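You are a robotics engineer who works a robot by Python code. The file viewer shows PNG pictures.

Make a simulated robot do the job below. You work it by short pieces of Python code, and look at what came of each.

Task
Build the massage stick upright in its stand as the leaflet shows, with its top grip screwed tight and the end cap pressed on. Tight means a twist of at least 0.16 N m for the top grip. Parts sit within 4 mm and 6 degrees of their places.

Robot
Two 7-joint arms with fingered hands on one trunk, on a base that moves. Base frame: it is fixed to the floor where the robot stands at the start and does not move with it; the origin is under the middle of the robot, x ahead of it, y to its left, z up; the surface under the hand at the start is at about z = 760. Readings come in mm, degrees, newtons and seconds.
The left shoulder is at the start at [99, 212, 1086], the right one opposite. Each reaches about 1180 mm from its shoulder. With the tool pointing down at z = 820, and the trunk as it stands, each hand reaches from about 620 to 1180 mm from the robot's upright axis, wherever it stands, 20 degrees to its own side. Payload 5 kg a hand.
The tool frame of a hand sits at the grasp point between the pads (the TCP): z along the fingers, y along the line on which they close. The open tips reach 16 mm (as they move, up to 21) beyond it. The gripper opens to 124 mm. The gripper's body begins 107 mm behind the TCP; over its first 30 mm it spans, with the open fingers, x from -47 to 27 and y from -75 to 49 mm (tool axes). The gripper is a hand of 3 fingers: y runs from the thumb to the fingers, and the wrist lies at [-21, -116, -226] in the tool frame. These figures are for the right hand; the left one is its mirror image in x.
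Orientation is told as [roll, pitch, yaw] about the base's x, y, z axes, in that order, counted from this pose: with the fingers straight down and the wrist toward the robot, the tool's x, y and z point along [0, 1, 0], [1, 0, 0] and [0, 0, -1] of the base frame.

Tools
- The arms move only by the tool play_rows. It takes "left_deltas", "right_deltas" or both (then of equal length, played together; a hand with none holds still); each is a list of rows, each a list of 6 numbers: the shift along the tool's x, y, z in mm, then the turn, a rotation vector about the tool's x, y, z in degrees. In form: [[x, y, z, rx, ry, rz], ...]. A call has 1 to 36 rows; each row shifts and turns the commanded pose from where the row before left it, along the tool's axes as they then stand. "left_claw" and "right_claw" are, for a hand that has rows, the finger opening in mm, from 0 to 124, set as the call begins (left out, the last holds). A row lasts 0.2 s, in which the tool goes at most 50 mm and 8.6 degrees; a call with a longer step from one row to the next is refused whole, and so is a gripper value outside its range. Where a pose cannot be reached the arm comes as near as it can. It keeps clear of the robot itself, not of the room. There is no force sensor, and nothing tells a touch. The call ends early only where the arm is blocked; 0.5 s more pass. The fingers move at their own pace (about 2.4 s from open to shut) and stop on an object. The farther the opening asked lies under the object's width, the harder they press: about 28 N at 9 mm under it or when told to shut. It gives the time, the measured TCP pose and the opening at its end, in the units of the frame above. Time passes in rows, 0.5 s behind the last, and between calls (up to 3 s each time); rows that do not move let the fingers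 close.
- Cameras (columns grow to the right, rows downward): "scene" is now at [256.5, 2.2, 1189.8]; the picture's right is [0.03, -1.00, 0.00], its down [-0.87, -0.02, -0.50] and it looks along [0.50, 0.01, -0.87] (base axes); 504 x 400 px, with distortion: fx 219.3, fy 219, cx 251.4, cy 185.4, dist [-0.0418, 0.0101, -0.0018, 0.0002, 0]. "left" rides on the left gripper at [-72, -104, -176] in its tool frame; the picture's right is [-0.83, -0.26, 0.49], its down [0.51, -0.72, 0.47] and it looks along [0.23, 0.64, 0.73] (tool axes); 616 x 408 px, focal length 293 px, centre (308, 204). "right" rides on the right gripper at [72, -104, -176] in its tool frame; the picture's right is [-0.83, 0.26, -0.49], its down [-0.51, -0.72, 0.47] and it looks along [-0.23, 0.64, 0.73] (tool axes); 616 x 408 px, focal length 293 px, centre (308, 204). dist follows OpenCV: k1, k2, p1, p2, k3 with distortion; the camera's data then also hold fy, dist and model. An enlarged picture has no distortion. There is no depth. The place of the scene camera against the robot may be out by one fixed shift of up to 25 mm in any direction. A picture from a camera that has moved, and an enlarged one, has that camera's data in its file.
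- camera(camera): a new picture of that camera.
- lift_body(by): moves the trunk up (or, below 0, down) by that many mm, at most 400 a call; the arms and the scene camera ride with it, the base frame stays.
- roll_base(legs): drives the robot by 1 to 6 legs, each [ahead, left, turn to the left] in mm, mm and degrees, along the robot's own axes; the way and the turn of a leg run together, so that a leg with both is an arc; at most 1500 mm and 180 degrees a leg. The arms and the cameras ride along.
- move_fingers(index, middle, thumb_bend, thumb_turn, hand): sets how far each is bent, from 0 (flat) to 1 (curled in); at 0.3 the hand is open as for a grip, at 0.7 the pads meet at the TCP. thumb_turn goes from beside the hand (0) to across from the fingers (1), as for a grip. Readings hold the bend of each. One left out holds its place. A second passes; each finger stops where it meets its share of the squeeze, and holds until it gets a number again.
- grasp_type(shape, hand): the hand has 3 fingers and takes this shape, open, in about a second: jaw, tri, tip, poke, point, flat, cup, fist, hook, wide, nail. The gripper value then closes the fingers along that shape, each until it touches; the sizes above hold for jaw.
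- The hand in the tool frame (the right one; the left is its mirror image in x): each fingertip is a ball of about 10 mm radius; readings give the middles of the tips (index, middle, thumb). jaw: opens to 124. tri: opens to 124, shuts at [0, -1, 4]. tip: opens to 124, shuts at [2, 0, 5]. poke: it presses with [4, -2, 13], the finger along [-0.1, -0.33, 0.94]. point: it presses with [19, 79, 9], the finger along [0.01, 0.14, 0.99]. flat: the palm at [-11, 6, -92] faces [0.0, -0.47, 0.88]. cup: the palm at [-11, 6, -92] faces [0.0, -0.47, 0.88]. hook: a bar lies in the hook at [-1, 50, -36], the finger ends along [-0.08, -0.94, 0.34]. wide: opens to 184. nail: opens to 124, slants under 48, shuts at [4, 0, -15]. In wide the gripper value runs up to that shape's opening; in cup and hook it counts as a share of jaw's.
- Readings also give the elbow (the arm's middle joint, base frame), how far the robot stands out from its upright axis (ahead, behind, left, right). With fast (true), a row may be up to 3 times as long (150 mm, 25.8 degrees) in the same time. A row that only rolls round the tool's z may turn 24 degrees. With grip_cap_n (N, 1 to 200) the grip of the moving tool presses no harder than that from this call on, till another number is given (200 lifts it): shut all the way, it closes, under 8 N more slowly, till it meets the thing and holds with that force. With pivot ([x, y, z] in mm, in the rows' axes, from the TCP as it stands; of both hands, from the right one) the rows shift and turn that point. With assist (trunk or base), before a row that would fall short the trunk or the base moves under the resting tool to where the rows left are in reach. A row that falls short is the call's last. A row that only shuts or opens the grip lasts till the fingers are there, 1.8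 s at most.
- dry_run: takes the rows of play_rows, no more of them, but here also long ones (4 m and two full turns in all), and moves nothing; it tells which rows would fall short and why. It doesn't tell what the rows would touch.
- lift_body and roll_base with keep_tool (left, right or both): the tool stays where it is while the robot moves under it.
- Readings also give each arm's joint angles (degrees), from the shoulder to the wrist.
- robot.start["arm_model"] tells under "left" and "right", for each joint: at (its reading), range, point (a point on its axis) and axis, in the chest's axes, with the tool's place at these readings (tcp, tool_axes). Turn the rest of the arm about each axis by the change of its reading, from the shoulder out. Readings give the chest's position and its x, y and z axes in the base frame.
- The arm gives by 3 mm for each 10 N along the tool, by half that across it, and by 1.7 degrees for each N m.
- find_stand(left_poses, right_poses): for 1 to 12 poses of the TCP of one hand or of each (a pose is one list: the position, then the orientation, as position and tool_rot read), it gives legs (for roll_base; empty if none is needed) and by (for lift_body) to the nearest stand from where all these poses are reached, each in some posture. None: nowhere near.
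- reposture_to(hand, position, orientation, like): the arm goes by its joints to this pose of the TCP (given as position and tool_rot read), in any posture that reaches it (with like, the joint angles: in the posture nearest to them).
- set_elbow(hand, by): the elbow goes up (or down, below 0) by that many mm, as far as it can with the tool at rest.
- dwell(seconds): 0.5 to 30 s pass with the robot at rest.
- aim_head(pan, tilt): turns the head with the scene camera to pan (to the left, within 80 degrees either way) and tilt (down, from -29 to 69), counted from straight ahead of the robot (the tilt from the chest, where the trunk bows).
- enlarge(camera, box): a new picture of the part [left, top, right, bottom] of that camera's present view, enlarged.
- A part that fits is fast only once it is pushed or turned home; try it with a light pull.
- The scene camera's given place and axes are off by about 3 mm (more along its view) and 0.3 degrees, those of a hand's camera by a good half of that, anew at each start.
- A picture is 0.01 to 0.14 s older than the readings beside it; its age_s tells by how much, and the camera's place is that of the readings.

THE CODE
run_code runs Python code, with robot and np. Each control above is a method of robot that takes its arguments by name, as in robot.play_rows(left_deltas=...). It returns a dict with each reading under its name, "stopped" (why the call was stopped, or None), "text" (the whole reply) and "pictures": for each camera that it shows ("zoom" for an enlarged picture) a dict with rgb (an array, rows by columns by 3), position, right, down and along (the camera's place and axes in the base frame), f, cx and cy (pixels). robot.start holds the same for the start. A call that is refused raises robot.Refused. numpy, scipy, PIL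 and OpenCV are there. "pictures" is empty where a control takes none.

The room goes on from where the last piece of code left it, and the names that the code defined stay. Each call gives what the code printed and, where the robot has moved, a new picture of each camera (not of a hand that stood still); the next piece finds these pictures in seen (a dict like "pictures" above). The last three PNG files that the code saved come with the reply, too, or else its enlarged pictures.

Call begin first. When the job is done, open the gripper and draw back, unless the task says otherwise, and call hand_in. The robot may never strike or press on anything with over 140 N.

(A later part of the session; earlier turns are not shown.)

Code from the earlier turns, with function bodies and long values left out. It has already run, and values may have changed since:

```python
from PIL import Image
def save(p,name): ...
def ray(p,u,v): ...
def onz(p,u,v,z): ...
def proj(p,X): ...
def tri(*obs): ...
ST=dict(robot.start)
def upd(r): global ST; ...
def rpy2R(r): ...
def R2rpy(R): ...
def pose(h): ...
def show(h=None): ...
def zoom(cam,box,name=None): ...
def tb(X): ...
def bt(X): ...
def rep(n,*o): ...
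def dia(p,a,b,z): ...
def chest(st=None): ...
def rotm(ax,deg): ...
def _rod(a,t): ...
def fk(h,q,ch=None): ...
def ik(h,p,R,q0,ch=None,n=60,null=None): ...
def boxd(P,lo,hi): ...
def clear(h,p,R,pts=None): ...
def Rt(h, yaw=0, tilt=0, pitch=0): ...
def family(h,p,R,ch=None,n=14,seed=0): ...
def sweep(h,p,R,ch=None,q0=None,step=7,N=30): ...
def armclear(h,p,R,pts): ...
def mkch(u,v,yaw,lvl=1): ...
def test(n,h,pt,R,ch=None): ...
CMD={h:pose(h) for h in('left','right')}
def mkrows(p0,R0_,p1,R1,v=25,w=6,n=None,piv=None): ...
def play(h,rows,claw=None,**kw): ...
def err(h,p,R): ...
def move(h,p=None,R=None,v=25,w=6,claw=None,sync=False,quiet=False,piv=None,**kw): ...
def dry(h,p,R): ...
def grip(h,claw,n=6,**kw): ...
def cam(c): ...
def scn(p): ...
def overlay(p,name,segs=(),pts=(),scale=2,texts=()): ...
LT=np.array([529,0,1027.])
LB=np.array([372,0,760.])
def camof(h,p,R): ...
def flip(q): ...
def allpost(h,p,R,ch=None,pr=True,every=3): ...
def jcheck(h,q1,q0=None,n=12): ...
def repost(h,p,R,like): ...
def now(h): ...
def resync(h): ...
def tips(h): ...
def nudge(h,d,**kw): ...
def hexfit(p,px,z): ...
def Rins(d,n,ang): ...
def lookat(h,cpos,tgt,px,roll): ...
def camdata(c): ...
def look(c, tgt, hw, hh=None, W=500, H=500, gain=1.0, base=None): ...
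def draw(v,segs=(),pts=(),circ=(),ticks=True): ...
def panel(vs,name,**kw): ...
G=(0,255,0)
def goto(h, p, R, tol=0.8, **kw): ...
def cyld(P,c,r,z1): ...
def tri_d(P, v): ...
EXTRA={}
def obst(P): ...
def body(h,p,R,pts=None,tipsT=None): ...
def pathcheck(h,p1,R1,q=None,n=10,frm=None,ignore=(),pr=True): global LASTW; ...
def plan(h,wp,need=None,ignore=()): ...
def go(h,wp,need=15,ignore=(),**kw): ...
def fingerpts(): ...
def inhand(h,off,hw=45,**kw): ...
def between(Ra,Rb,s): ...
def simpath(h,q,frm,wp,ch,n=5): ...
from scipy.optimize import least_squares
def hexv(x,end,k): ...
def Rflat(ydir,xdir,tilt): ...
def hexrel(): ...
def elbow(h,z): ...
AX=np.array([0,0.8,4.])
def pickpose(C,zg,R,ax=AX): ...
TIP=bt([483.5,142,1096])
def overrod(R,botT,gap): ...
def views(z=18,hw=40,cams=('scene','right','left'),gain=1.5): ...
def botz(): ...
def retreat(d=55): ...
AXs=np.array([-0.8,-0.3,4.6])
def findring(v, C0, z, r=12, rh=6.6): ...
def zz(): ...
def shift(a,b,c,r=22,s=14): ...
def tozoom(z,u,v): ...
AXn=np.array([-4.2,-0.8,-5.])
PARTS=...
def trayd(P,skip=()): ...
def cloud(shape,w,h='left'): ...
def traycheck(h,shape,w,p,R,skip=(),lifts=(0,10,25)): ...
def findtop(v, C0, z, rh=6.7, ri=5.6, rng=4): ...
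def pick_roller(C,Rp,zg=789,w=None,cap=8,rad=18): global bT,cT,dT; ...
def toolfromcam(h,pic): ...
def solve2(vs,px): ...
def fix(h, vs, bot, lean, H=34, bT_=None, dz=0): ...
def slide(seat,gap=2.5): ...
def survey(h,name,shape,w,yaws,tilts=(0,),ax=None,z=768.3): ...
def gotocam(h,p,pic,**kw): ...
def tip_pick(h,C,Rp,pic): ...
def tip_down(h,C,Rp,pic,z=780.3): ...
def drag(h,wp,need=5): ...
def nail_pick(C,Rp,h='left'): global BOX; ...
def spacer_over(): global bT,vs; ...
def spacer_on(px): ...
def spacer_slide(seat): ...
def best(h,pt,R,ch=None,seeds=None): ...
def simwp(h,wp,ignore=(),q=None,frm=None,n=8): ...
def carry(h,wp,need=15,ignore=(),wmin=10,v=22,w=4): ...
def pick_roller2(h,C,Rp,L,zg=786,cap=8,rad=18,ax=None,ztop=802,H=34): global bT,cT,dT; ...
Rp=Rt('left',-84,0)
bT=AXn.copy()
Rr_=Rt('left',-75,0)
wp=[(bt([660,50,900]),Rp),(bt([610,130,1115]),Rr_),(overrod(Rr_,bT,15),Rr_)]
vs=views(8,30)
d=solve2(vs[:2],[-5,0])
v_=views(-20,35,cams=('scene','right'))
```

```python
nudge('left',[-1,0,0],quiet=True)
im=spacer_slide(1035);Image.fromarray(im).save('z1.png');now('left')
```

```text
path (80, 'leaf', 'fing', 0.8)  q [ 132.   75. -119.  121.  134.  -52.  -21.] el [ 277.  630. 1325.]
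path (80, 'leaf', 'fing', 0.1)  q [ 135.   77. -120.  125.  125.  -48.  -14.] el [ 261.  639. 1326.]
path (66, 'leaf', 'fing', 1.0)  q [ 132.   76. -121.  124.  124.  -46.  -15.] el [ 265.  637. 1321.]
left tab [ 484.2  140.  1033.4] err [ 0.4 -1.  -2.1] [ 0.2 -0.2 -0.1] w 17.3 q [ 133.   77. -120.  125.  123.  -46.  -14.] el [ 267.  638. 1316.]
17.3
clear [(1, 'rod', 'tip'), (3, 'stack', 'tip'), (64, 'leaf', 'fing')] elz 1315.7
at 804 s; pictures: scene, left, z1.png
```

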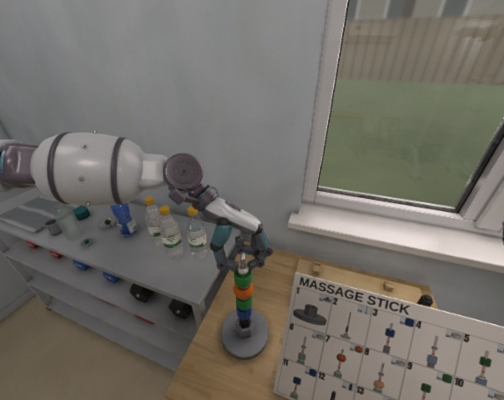

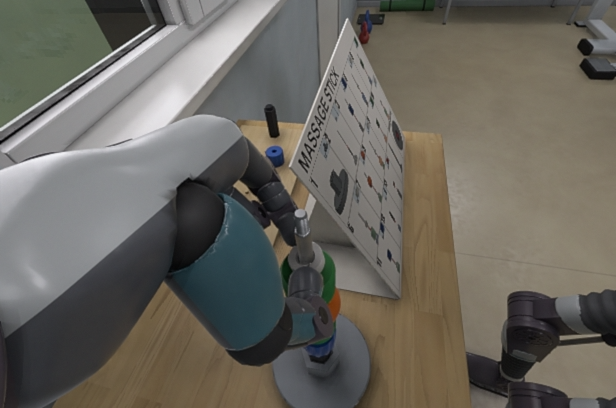

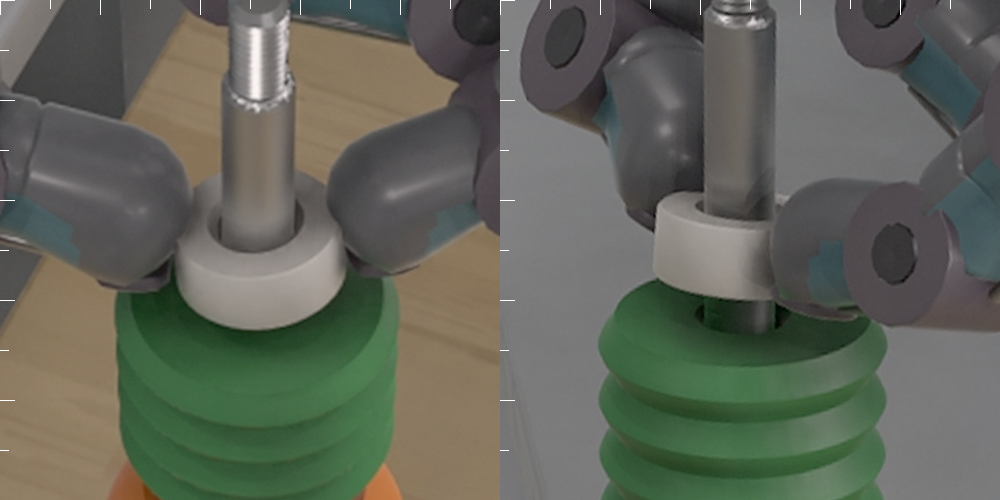

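```python
nudge('left',[0,0,-4],v=3,quiet=True)
grip('left',30,n=3);grip('left',44,n=3)
retreat(58);now('left')
EXTRA['stack']=((483,142),24,1045)
vs=[look(c_,TIP-[0,0,45],55,gain=1.5) for c_ in('scene','right')];panel(vs,'z1.png')
C=bt(PARTS['b2'][0])
for tilt in(3,12):
  for yaw in range(-100,-30,10):
    R=Rt('left',yaw,tilt);p=pickpose(C,786,R,AX);t=[a for a in traycheck('left','tri',52,p,R,['b2']) if a[1]!='tray'][:2];c=[c for c in clear('left',p,R) if c[1]!='table'][:2]
    print(yaw,tilt,t,c,best('left',tb(p),R)[3:])
```

```text
left width 31.2 [0.71, 0.93, 0.5, 1.0] [[-4.6, 24.7, -15.1], [12.6, -4.7, -57.1], [-2.6, -27.5, -16.2]]
left width 43.2 [0.66, 0.93, 0.47, 1.0] [[-3.2, 32.3, -15.4], [12.6, -4.7, -57.1], [-3.0, -33.1, -15.8]]
clear [(47, 'stack', 'tip'), (52, 'rod', 'tip'), (106, 'leaf', 'tip')] elz 1314.4
-100 3 [(9.5, 'grip'), (13.5, 'peg')] [(20, 'grip', 'fing'), (70, 'leaf', 'cam')] ((1153, 1281),)
-90 3 [(7.2, 'grip'), (7.4, 'peg')] [(18, 'grip', 'fing'), (52, 'leaf', 'cam')] ((1146, 1302),)
-80 3 [(3.3, 'peg'), (11.5, 'grip')] [(20, 'grip', 'fing'), (35, 'leaf', 'cam')] ((1144, 1322),)
-70 3 [(2.0, 'peg'), (14.2, 'grip')] [(20, 'leaf', 'cam'), (21, 'grip', 'fing')] ((1174, 1345),)
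-60 3 [(2.3, 'peg'), (22.7, 'grip')] [(8, 'leaf', 'cam'), (21, 'grip', 'fing')] ((1221, 1351),)
-50 3 [(4.1, 'peg'), (25.1, 'grip')] [(0, 'leaf', 'cam'), (25, 'grip', 'fing')] ((1275, 1357),)
-40 3 [(4.0, 'peg'), (22.9, 'crad')] [(-5, 'leaf', 'cam'), (31, 'grip', 'fing')] ((1298, 1357),)
-100 12 [(4.8, 'grip'), (13.2, 'peg')] [(16, 'grip', 'fing'), (40, 'sill', 'wrist')] ((1177, 1246),)
-90 12 [(7.0, 'peg'), (7.3, 'grip')] [(16, 'grip', 'fing'), (51, 'sill', 'wrist')] ((1145, 1256),)
-80 12 [(3.9, 'peg'), (11.6, 'grip')] [(21, 'grip', 'fing'), (57, 'leaf', 'cam')] ((1136, 1279),)
-70 12 [(0.0, 'peg'), (17.0, 'grip')] [(21, 'grip', 'fing'), (41, 'leaf', 'cam')] ((1132, 1301),)
-60 12 [(0.2, 'peg'), (26.6, 'grip')] [(24, 'grip', 'fing'), (27, 'leaf', 'cam')] ((1162, 1327),)
-50 12 [(2.9, 'peg'), (20.3, 'crad')] [(16, 'leaf', 'cam'), (30, 'grip', 'fing')] ((1208, 1345),)
-40 12 [(5.0, 'peg'), (17.3, 'crad')] [(8, 'leaf', 'cam'), (38, 'grip', 'fing')] ((1278, 1348),)
at 810 s; pictures: scene, left, z1.png
```

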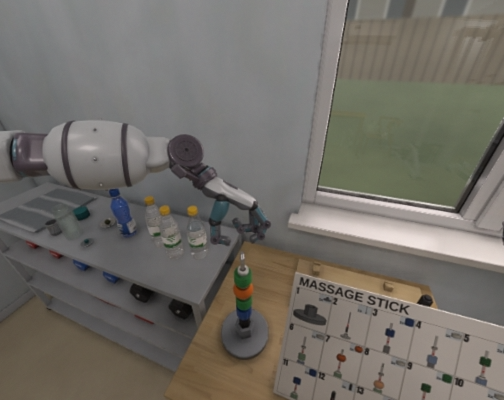

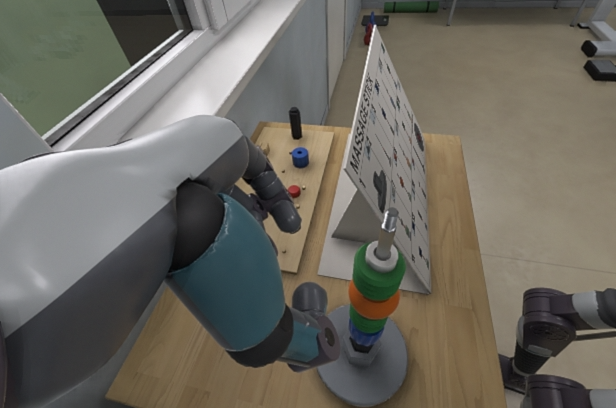

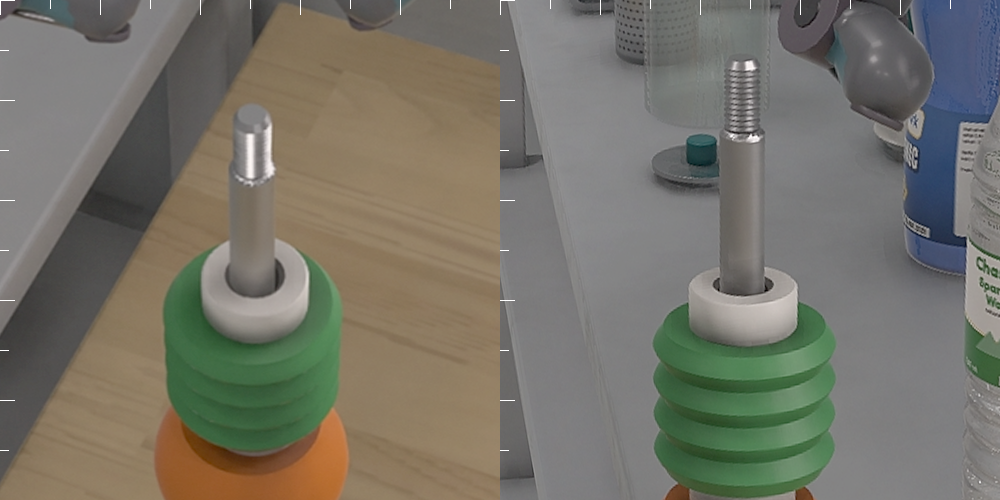

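```python
go('left',[(bt([610,160,1040]),Rt('left',-65,15))],need=10,v=20)
upd(robot.grasp_type(shape='tri',hand='left'));grip('left',50,n=3,grip_cap_n=8);resync('left')
Rp=Rt('left',-85,2);C=bt(PARTS['b2'][0])
wp=[(bt([680,20,960]),Rt('left',-75,5)),(bt([675,-150,880]),Rp),(pickpose(C,788+45,Rp),Rp)]
print(simwp('left',wp))
carry('left',wp[:2],need=12,wmin=0)
elbow('left',1310);now('left')
carry('left',wp[2:],need=12,wmin=0,v=16)
v=look('left',C-[0,0,5],50,W=600,H=600,gain=1.4);L=cam('left');C1=findtop(v,C,802,rng=5);print(tb(C1))
Image.fromarray(draw(v,circ=[(C1,18,G),(C1,6.7,G)])).save('z1.png')
```

```text
path (45, 'stack', 'tip', 0.1)  q [ 131.   69. -116.  111.  122.  -49.  -24.] el [ 321.  603. 1332.]
left tab [ 610.4  159.7 1039.6] err [ 0.4 -0.2 -0.4] [-0.2 -0.2 -0.1] w 43.5 q [ 133.   68. -118.  111.  123.  -48.  -25.] el [ 320.  600. 1341.]
left width 50.9 [0.54, 0.54, 0.53, 1.0] [[-12.1, 33.9, 5.4], [12.0, 35.4, 4.9], [0.2, -36.2, 3.1]]
(True, 28, (24, 'leaf', 'cam'), [[124, 48, -118, 101, 117, -36, -28, 1335], [116, 28, -117, 90, 114, -31, -29, 1291], [113, 16, -118, 82, 112, -28, -25, 1263]])
0 (86, 'rod', 'cam') q [ 125   47 -118  101  116  -37  -27] elz 1335.4 w 50.9
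1 (46, 'leaf', 'cam') q [ 116   28 -116   90  113  -32  -28] elz 1289.2 w 50.9
elbow [ 525.   318.9 1312.6] [ 120.   26. -122.   90.  120.  -28.  -32.]
clear [(48, 'leaf', 'cam'), (103, 'rod', 'fore'), (103, 'sill', 'fing')] elz 1312.6
0 (24, 'leaf', 'cam') q [ 115   15 -122   82  119  -25  -28] elz 1279.6 w 50.9
[ 666.8 -249.1  802. ]
at 822 s; pictures: scene, left, z1.png
```

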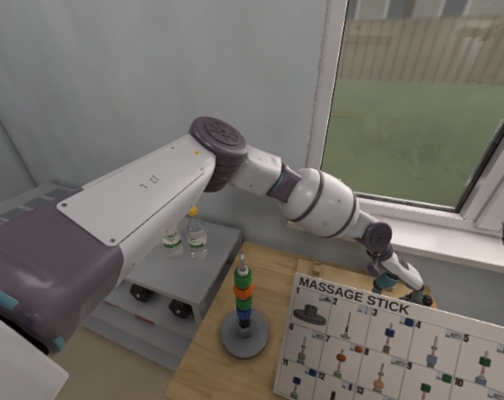

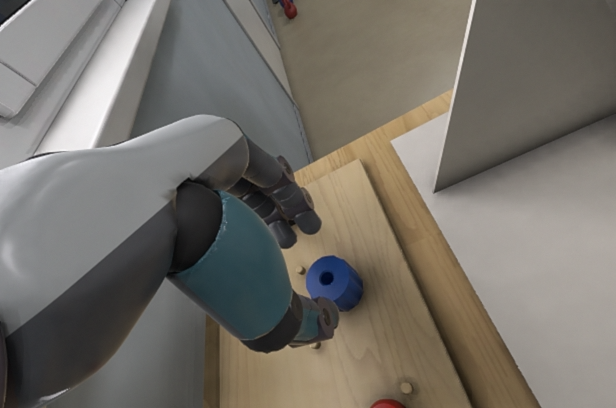

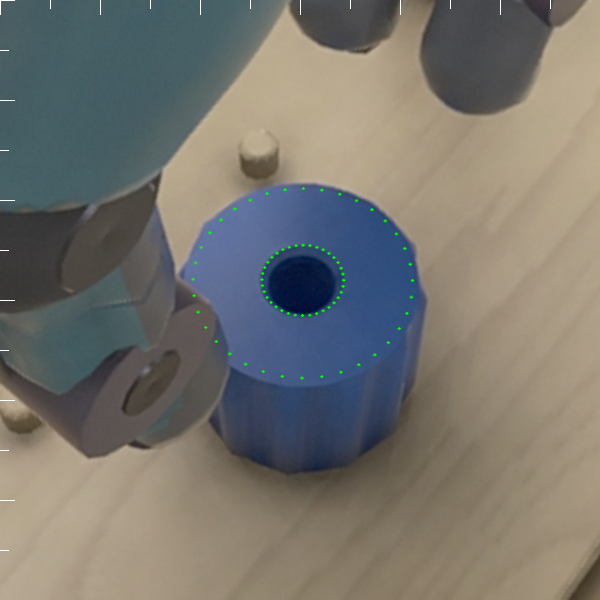

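```python
pick_roller2('left',C1,Rp,L,zg=787,ax=np.array([0,1.0,4.]))
```

```text
[ 668.2 -250.   802. ]
left tab [ 667.9 -249.5  790.6] err [ 1.4 -0.  -1.4] [ 0.  -0.2  0.1] w 50.9 q [ 111.   14. -121.   78.  118.  -24.  -30.] el [ 536.  218. 1247.]
[[ -9.5 -34.3 -16.4]
 [ 14.7 -33.7 -16.7]
 [ -3.4  36.6 -14.5]]
clear [(14, 'table', 'tip'), (16, 'grip', 'fing'), (41, 'leaf', 'cam')] elz 1246.8
left width 33.0 [0.6, 0.61, 0.58, 1.0] [[-13.4, 25.4, 4.4], [12.4, 23.2, 4.9], [-0.4, -30.2, 3.5]]
left width 32.5 [0.6, 0.62, 0.58, 1.0] [[-11.8, 25.1, 4.4], [12.4, 23.2, 4.9], [0.0, -28.8, 2.7]]
[ -1.6   1.9 -10.8] [-0.4  1.9 23.2]
32.3 [[-13.1, 25.2, 5.2], [12.0, 23.2, 4.7], [-0.5, -29.6, 2.8]]
at 829 s; pictures: scene, left, z1.png
```

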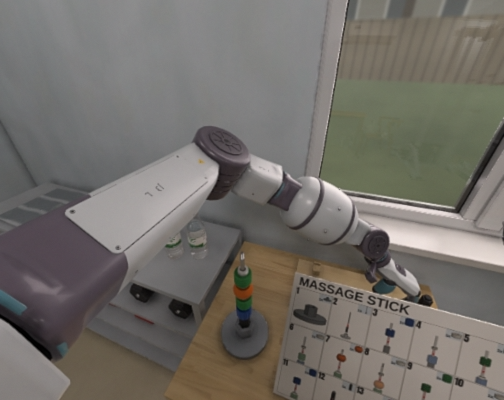

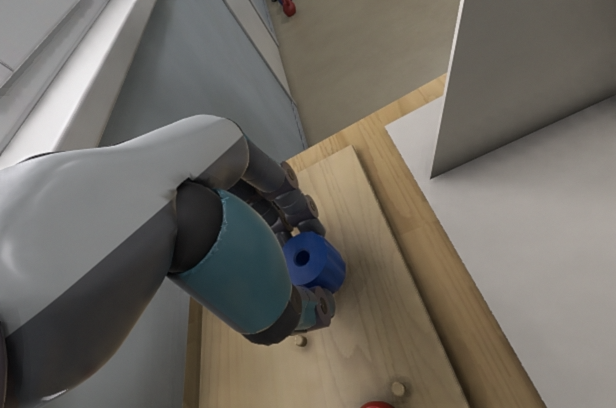

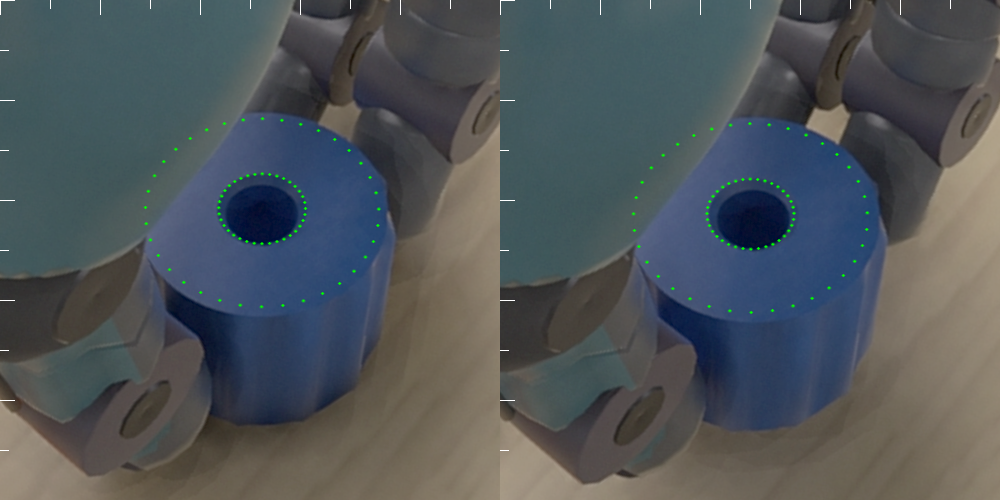

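```python
PARTS.pop('b2');bT=np.array([-0.4,-0.5,23.2])
Rr_=Rt('left',-65,2)
wp=[(bt([667,-245,845]),Rp),(bt([680,-150,890]),Rp),(bt([680,20,960]),Rt('left',-75,2)),(bt([610,130,1135]),Rr_),(overrod(Rr_,bT,16),Rr_)]
carry('left',wp,need=9,ignore=[('rod','tip')],wmin=27,v=24)
vs=views(25,45);panel(vs,'z1.png',segs=[(TIP-[0,0,50],TIP+[0,0,80],G)])
```

```text
0 (17, 'grip', 'fing') q [ 116   15 -122   82  119  -25  -28] elz 1284.4 w 32.5
1 (28, 'leaf', 'cam') q [ 119   27 -120   90  119  -29  -32] elz 1312.9 w 32.5
2 (61, 'leaf', 'cam') q [ 128   46 -124  103  116  -32  -28] elz 1360.2 w 32.5
3 (81, 'rod', 'cam') q [ 144   66 -118  118  110  -49  -11] elz 1388.5 w 30.2
4 (74, 'stack', 'tip') q [ 146   78 -115  136  102  -54    0] elz 1344.7 w 32.8
at 838 s; pictures: scene, left, z1.png
```

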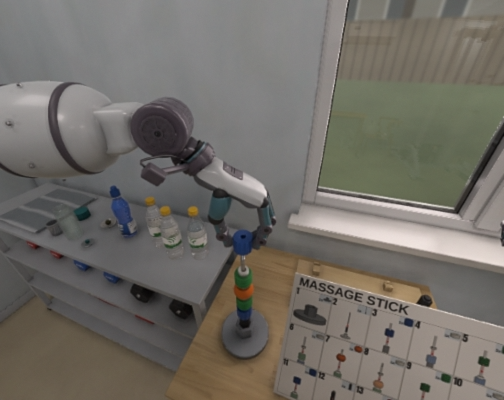

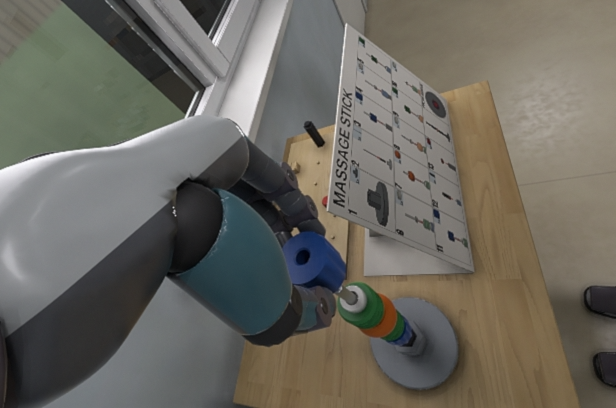

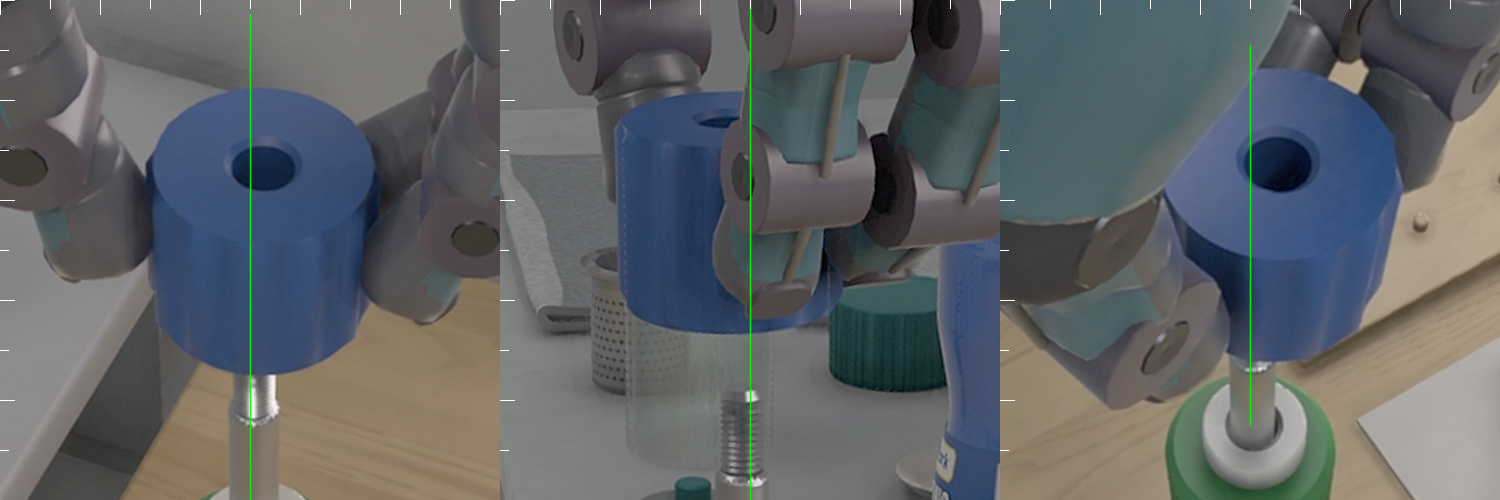

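```python
fix('left',vs[:2],[8,-11],[0,-3],dz=-9)
vs=views(18,40);panel(vs,'z1.png',segs=[(TIP-[0,0,50],TIP+[0,0,80],G)])
```

```text
shift [2.4 2.6 0. ] turn 1.1
at 839 s; pictures: scene, left, z1.png
```

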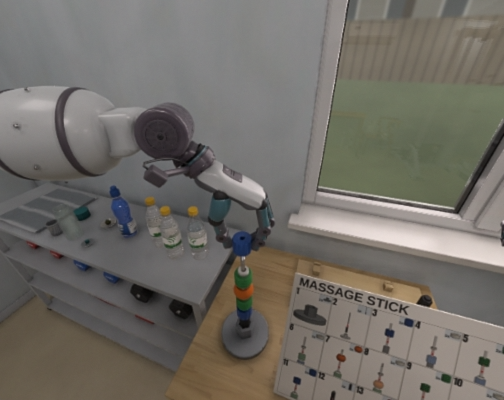

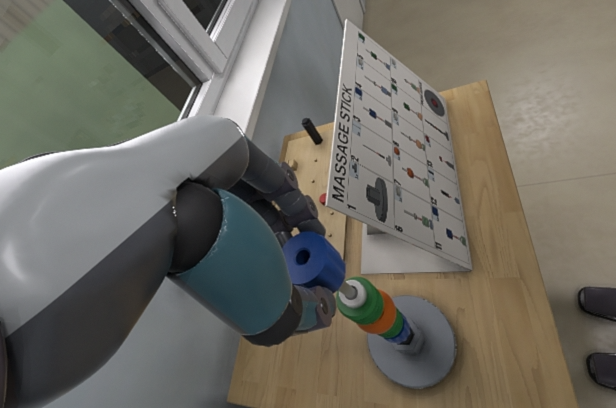

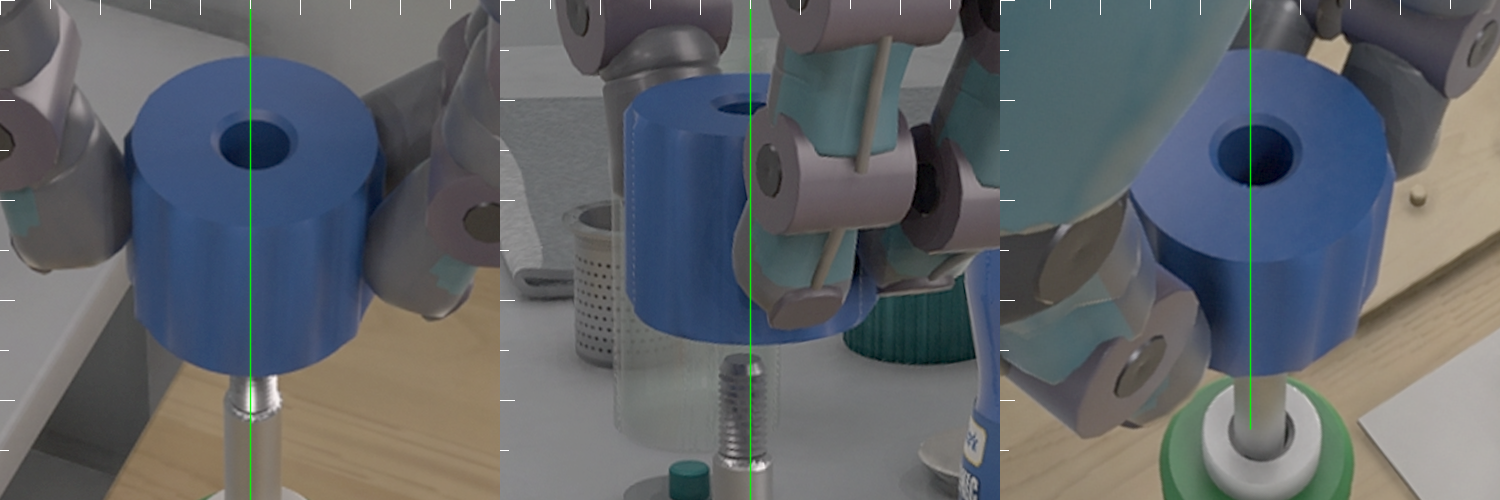

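```python
fix('left',vs[:2],[0,8],[0,0],dz=-2)
nudge('left',[0,0,-49],v=4);print(ST['left_width'],botz())
vs=views(-32,40,cams=('scene','right'));panel(vs,'z1.png')
```

```text
shift [-1.4 -0.6  0. ] turn 0.0
left tab [ 486.4  144.6 1073.2] err [ 0.1  0.4 -1.9] [ 0.2 -0.2 -0.1] w 32.8 q [ 139.   79. -117.  136.   96.  -49.   -1.] el [ 246.  647. 1330.]
32.8 1052.0
at 843 s; pictures: scene, left, z1.png
```

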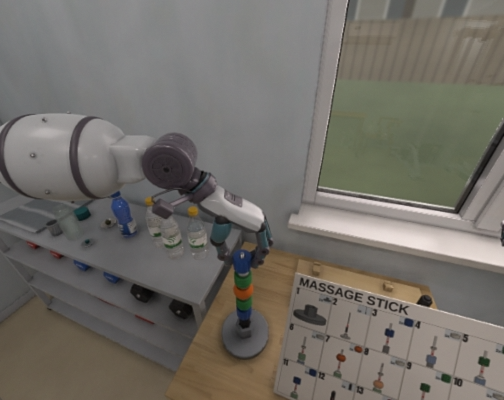

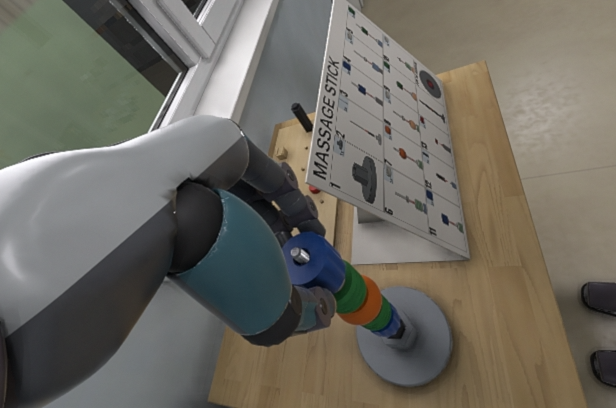

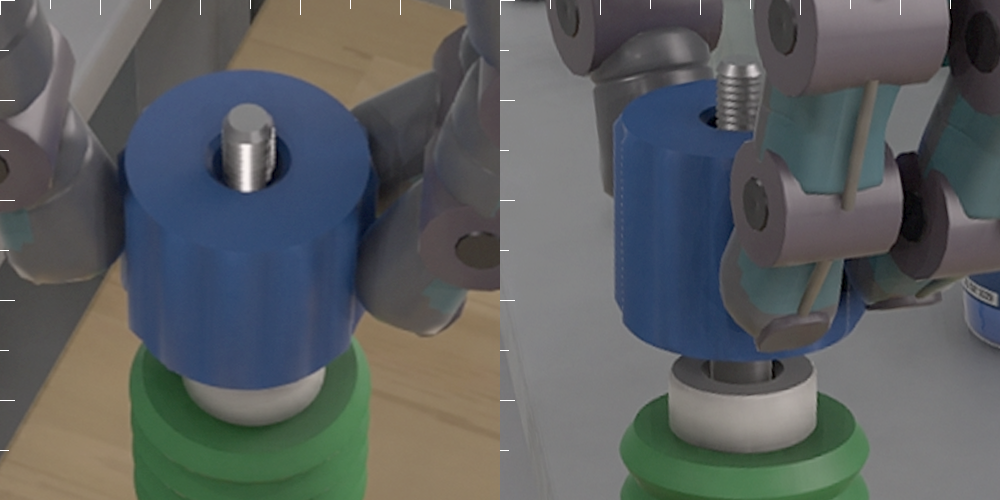

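```python
nudge('left',[0,0,-6.5],v=3,quiet=True)
grip('left',45,n=3);grip('left',62,n=3)
nudge('left',[0,0,30],v=10,quiet=True);retreat(62);now('left')
EXTRA['stack']=((483,142),24,1080)
vs=[look(c_,TIP-[0,0,20],35,gain=1.5) for c_ in('scene','right')]+[look('scene',TIP-[0,0,160],200,gain=1.3)];panel(vs,'z1.png')
```

```text
left width 44.1 [0.55, 0.56, 0.55, 1.0] [[-13.1, 32.0, 5.2], [12.0, 32.3, 4.8], [-0.3, -32.5, 3.1]]
left width 59.6 [0.5, 0.5, 0.53, 1.0] [[-12.7, 39.9, 4.9], [12.1, 39.9, 5.6], [-0.3, -40.9, 2.5]]
clear [(51, 'rod', 'tip'), (74, 'stack', 'tip'), (120, 'leaf', 'tip')] elz 1339.6
at 849 s; pictures: scene, left, z1.png
```

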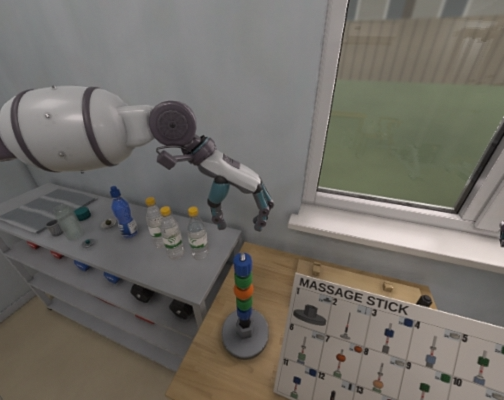

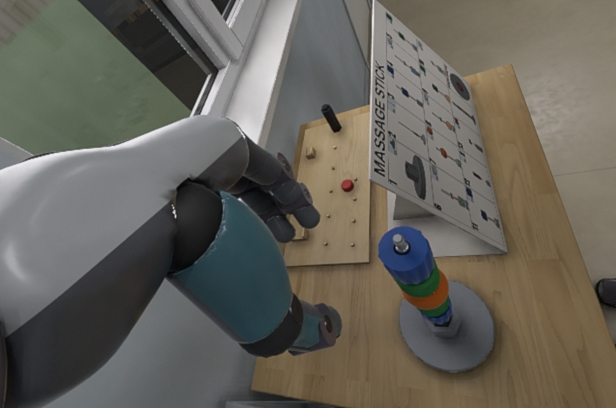

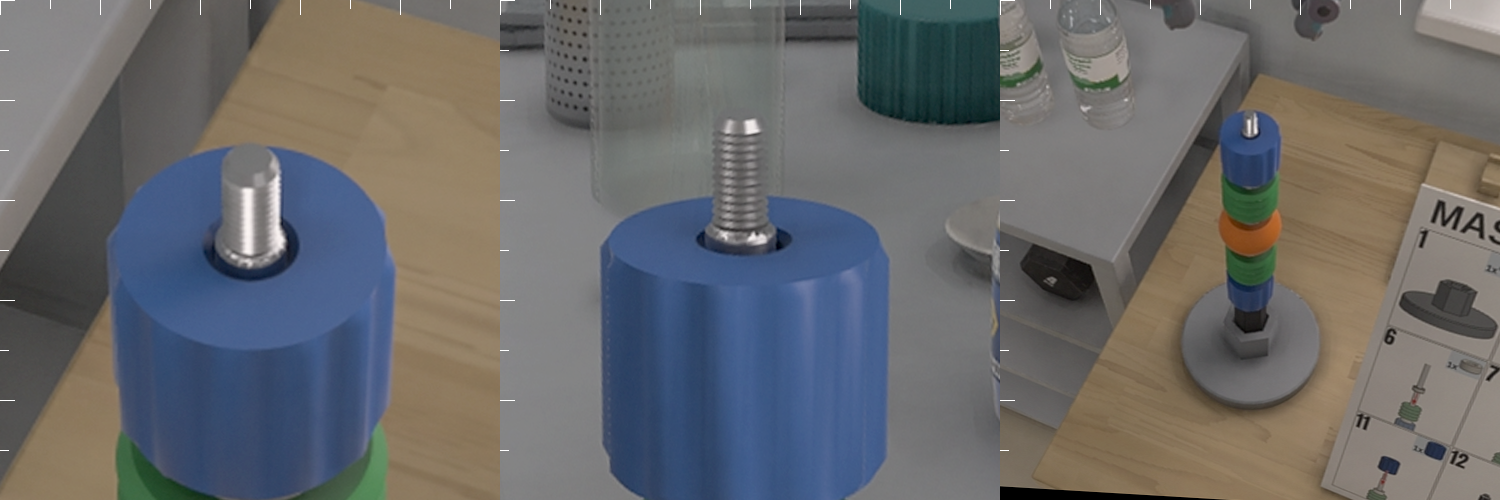

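```python
r=upd(robot.aim_head(pan=-10,tilt=45))
a=cam('scene');Image.fromarray(a['rgb']).resize((1008,800)).save('z0.png')
print(LB,LT)
e=(LT-LB);P=lambda s,v:bt([LB[0]+e[0]*s,v,LB[2]+e[2]*s])
v1=look('scene',P(.45,-180),235,W=1200,H=900,gain=1.2)
v2=look('scene',P(.2,-180),130,W=1400,H=600,gain=1.2)
Image.fromarray(v1['rgb']).save('z1.png');Image.fromarray(v2['rgb']).save('z2.png')
```

```text
[372.   0. 760.] [ 529.    0. 1027.]
at 850 s; pictures: scene, z0.png, z1.png, z2.png
```

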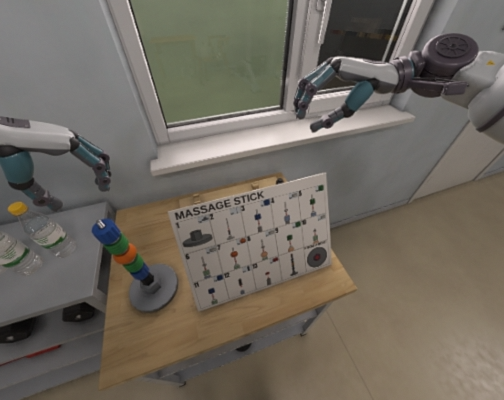

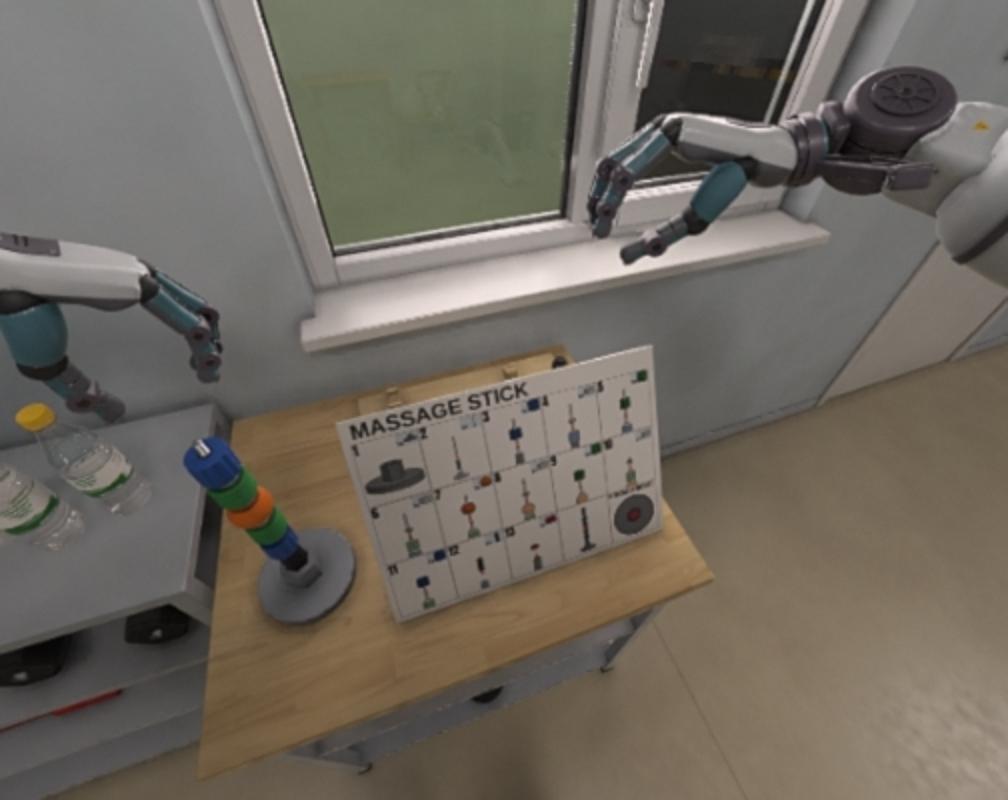

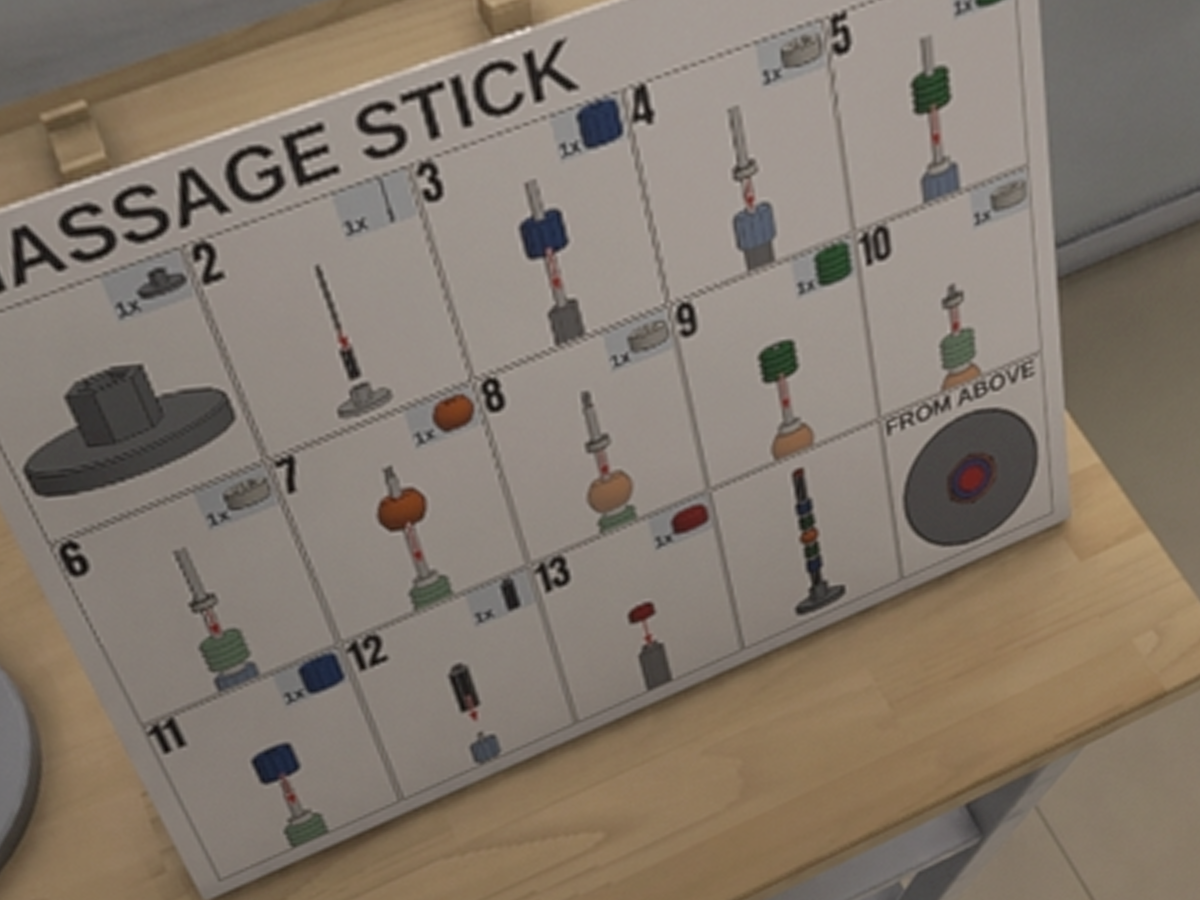

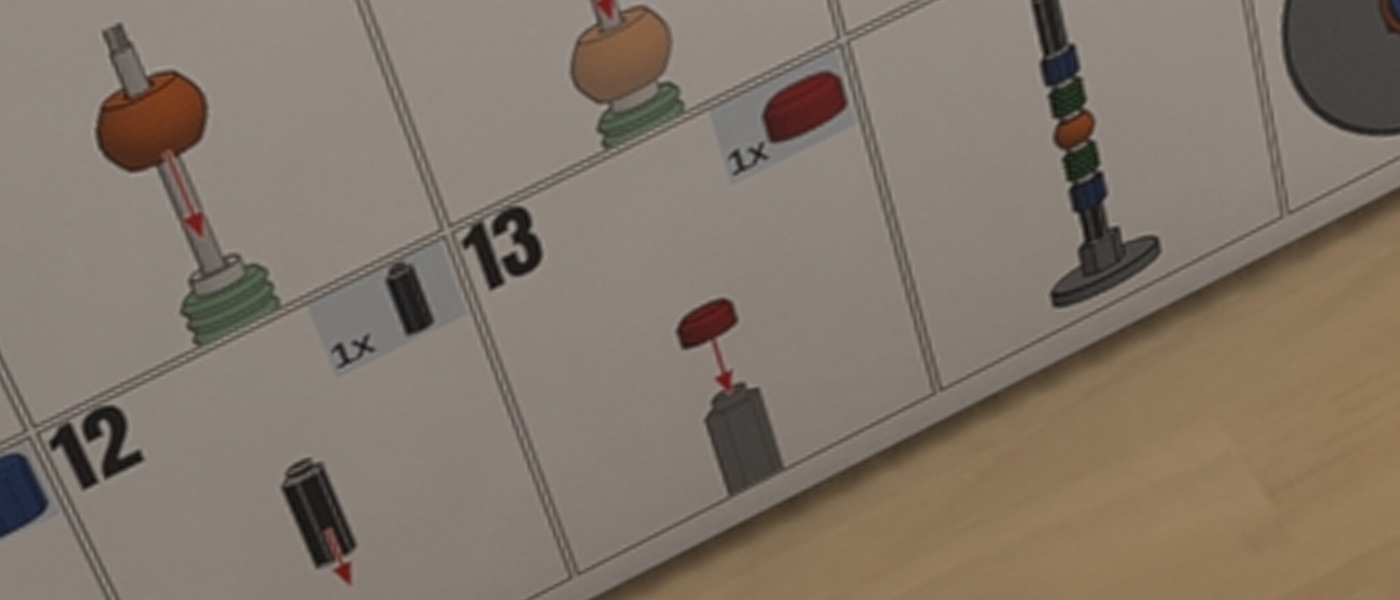

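```python
r=upd(robot.aim_head(pan=28,tilt=25))
Pz=TIP*[1,1,0]+[0,0,1146]
q=np.array(ST['left_joint angles'])
for sgn in(1,-1):
    qq=q.copy()
    for yaw in range(-65,-65+sgn*140,sgn*10):
        R=Rt('left',yaw,0);p=Pz-R@AXs
        qq,ep,er,pts=ik('left',p,R,qq)
        c=[a for a in clear('left',p,R,pts) if a[1] not in('rod','stack','table')][0]
        print(yaw,qq.round().astype(int),round(ep,1),round(er,1),tb(pts[3]).round(),c)
        if ep>2:break
```

```text
-65 [ 145   78 -111  136  101  -56    1] 0.0 0.0 [ 244.  644. 1347.] (127, 'leaf', 'tip')
-55 [ 146   79 -111  139   93  -57   16] 0.0 0.0 [ 240.  646. 1347.] (126, 'leaf', 'tip')
-45 [ 147   78 -112  142   86  -59   31] 0.0 0.0 [ 241.  645. 1351.] (126, 'leaf', 'tip')
-35 [ 145   77 -109  143   80  -64   44] 3.5 0.6 [ 251.  640. 1354.] (128, 'leaf', 'tip')
-65 [ 145   78 -111  136  101  -56    1] 0.0 0.0 [ 244.  644. 1347.] (127, 'leaf', 'tip')
-75 [ 144   77 -110  134  109  -56  -13] 0.0 0.0 [ 251.  641. 1349.] (126, 'leaf', 'tip')
-85 [ 142   76 -110  131  117  -58  -26] 0.0 0.0 [ 263.  635. 1352.] (125, 'leaf', 'tip')
-95 [ 141   74 -109  128  123  -61  -39] 0.0 0.0 [ 276.  628. 1356.] (126, 'leaf', 'tip')
-105 [ 139   71 -108  125  128  -65  -50] 0.0 0.0 [ 292.  618. 1361.] (127, 'leaf', 'tip')
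-115 [ 138   69 -107  123  132  -70  -59] 0.0 0.0 [ 309.  607. 1365.] (129, 'leaf', 'tip')
-125 [ 137   67 -107  121  135  -74  -68] 0.0 0.0 [ 326.  595. 1369.] (133, 'leaf', 'tip')
-135 [ 135   64 -106  119  137  -79  -76] 0.0 0.0 [ 343.  582. 1373.] (137, 'leaf', 'tip')
-145 [ 135   61 -105  117  138  -84  -84] 0.0 0.0 [ 360.  568. 1376.] (141, 'leaf', 'tip')
-155 [ 134   59 -105  116  138  -89  -91] 0.0 0.0 [ 375.  554. 1380.] (146, 'leaf', 'tip')
-165 [ 133   57 -104  115  138  -94  -98] 0.0 0.0 [ 389.  540. 1382.] (151, 'leaf', 'tip')
-175 [ 132   54 -103  115  137  -98 -105] 0.0 0.0 [ 402.  526. 1385.] (151, 'leaf', 'tip')
-185 [ 132   52 -103  115  136 -103 -112] 0.0 0.0 [ 413.  513. 1387.] (146, 'leaf', 'tip')
-195 [ 132   50 -102  116  134 -107 -119] 0.0 0.0 [ 422.  501. 1389.] (142, 'leaf', 'tip')
at 852 s; pictures: scene
```

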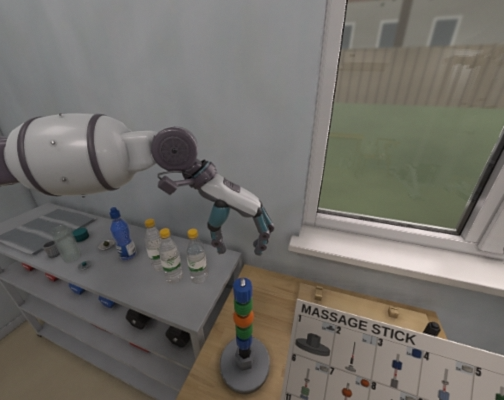

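```python
go('left',[(bt([610,150,1100]),Rt('left',-68,0))],need=10,v=20)
upd(robot.grasp_type(shape='tip',hand='left'));grip('left',42,n=4,grip_cap_n=12);resync('left')
Rp=Rt('left',-75,0);C=bt(PARTS['grip'][0])
wp=[(bt([680,20,980]),Rp),(bt([700,-150,920]),Rp),(bt([703,-300,900]),Rp)]
print(simwp('left',wp))
carry('left',wp,need=12,wmin=0)
v=look('left',C-[0,0,30],60,W=900,H=900,gain=2.0);L=cam('left');LA=v
Image.fromarray(draw(v,circ=[(C,9,G)])).save('z1.png')
```

```text
path (50, 'stack', 'tip', 0.1)  q [ 137.   69. -113.  118.  107.  -50.  -16.] el [ 309.  609. 1356.]
left tab [ 609.4  148.8 1100.7] err [-0.4 -1.2  0.7] [0.1 0.2 0.2] w 59.6 q [ 135.   70. -112.  118.  106.  -50.  -16.] el [ 309.  610. 1355.]
left width 42.0 [0.56, 0.93, 0.57, 1.0] [[-1.3, 30.9, 4.5], [12.8, -4.2, -56.3], [0.0, -32.1, 4.1]]
(True, 30, (29, 'grip', 'tip'), [[122, 49, -113, 104, 105, -37, -21, 1332], [117, 29, -115, 92, 99, -31, -9, 1311], [114, 12, -113, 77, 99, -31, -4, 1287]])
0 (84, 'rod', 'cam') q [ 124   50 -113  105  106  -38  -21] elz 1329.0 w 42.3
1 (74, 'leaf', 'cam') q [ 118   29 -114   93   99  -32   -8] elz 1304.8 w 42.3
2 (29, 'grip', 'tip') q [ 114   12 -112   78   99  -32   -4] elz 1280.4 w 42.3
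at 863 s; pictures: scene, left, z1.png
```

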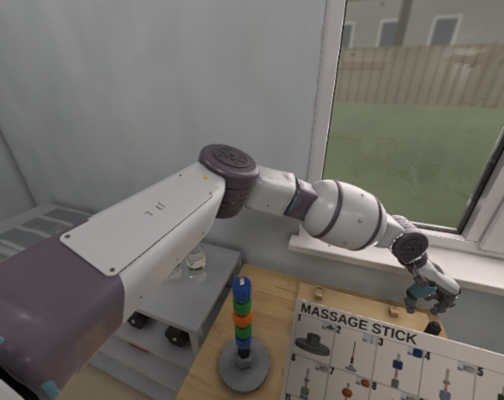

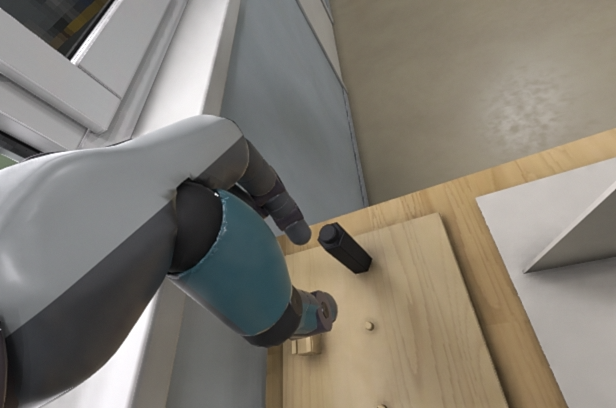

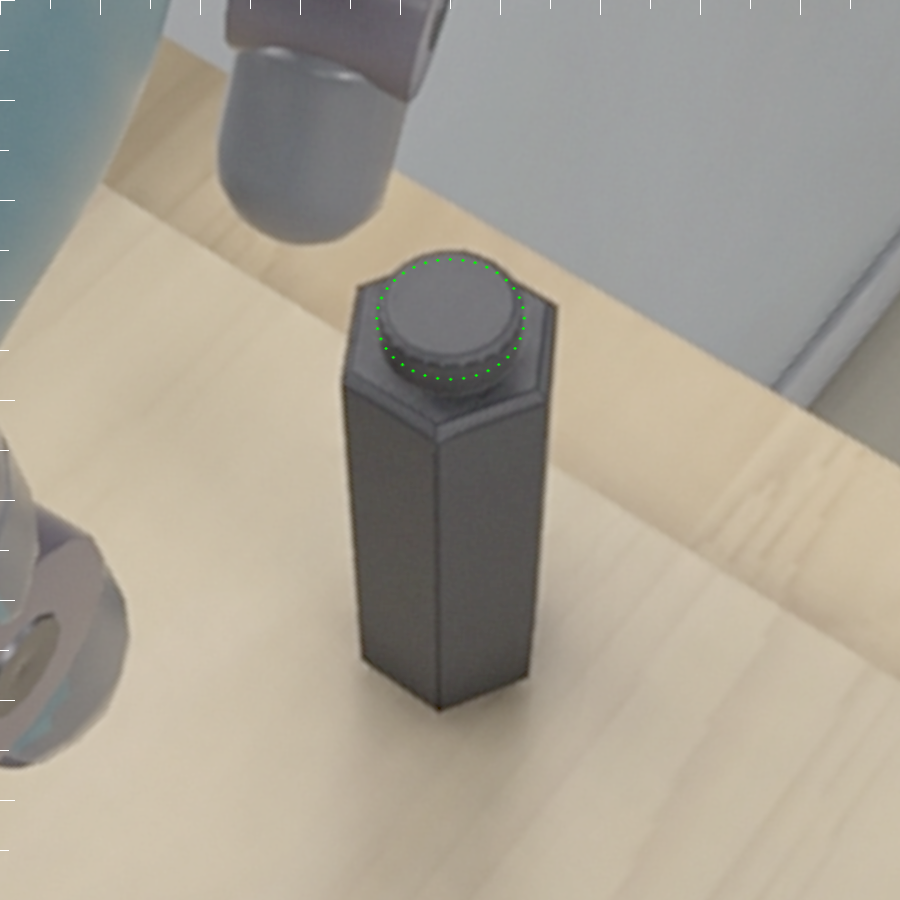

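```python
obs=[(-2,1,358,288),(-1,1,343,383),(0,1,437,443),(1,1,548,403),(2,1,558,307),(-1,0,362,659),(0,0,440,712),(1,0,529,678)]
def hv(x,k,t): 
    a=np.radians(x[2]+60*k);return bt([x[0]+x[3]*np.cos(a),x[1]+x[3]*np.sin(a),x[4] if t else 769])
f_=lambda x:np.concatenate([proj(v,hv(x,k,t))-[u,w] for k,t,u,w in obs])
s=least_squares(f_,[700,-347,135,14,846]);print(s.x,np.abs(s.fun).max())
HX=s.x
print('flat normals',[(HX[2]+30+60*k+180)%360-180 for k in range(6)])
# stub top
for z in(852,854,856,858): print(z,tb(onz(v,451,304,z)))
```

```text
[ 702.8 -350.8  120.2   15.   844.9] 0.8928519882003911
flat normals [np.float64(150.1730980831406), np.float64(-149.8269019168594), np.float64(-89.82690191685941), np.float64(-29.826901916859413), np.float64(30.17309808314053), np.float64(90.17309808314053)]
852 [ 703.5 -351.7  852. ]
854 [ 702.6 -350.5  854. ]
856 [ 701.7 -349.3  856. ]
858 [ 700.9 -348.2  858. ]
at 863 s; pictures: none, as the robot has not moved
```

```python
EXTRA.pop('grip')
Rp=Rt('left',-90,0);C=bt([HX[0],HX[1],854])
carry('left',[(pickpose(C,880,Rp,AXs),Rp)],need=12,wmin=0,v=14)
now('left')
def hexdraw(c,ang,z1,z0,R_=15,col=G):
    S=[]
    V=lambda k,z:np.array([c[0],c[1],z])+bt([R_*np.cos(np.radians(ang+60*k)),R_*np.sin(np.radians(ang+60*k)),0])
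    return [(V(k,z),col) for k in range(6) for z in(z1,z0)]
gotocam('left',pickpose(C,858,Rp,AXs),cam('left'),v=8);now('left')
v=look('left',C-[0,0,20],45,W=700,H=700,gain=2.0);L=cam('left')
Image.fromarray(draw(v,circ=[(C,8,G)],pts=hexdraw(C,HX[2],845,769))).save('z1.png')
```

```text
0 (62, 'leaf', 'cam') q [ 107    6 -103   65  110  -42  -33] elz 1221.2 w 42.3
clear [(70, 'rod', 'fore'), (73, 'leaf', 'cam'), (80, 'stack', 'fore')] elz 1221.2
left tab [ 703.9 -350.   861.1] err [-1.1 -0.4 -2.3] [-0.   0.1 -0.2] w 42.3 q [ 105.    6. -103.   63.  109.  -42.  -34.] el [ 531.  143. 1204.]
clear [(54, 'rod', 'fore'), (64, 'stack', 'fore'), (68, 'leaf', 'cam')] elz 1204.5
at 865 s; pictures: scene, left, z1.png
```

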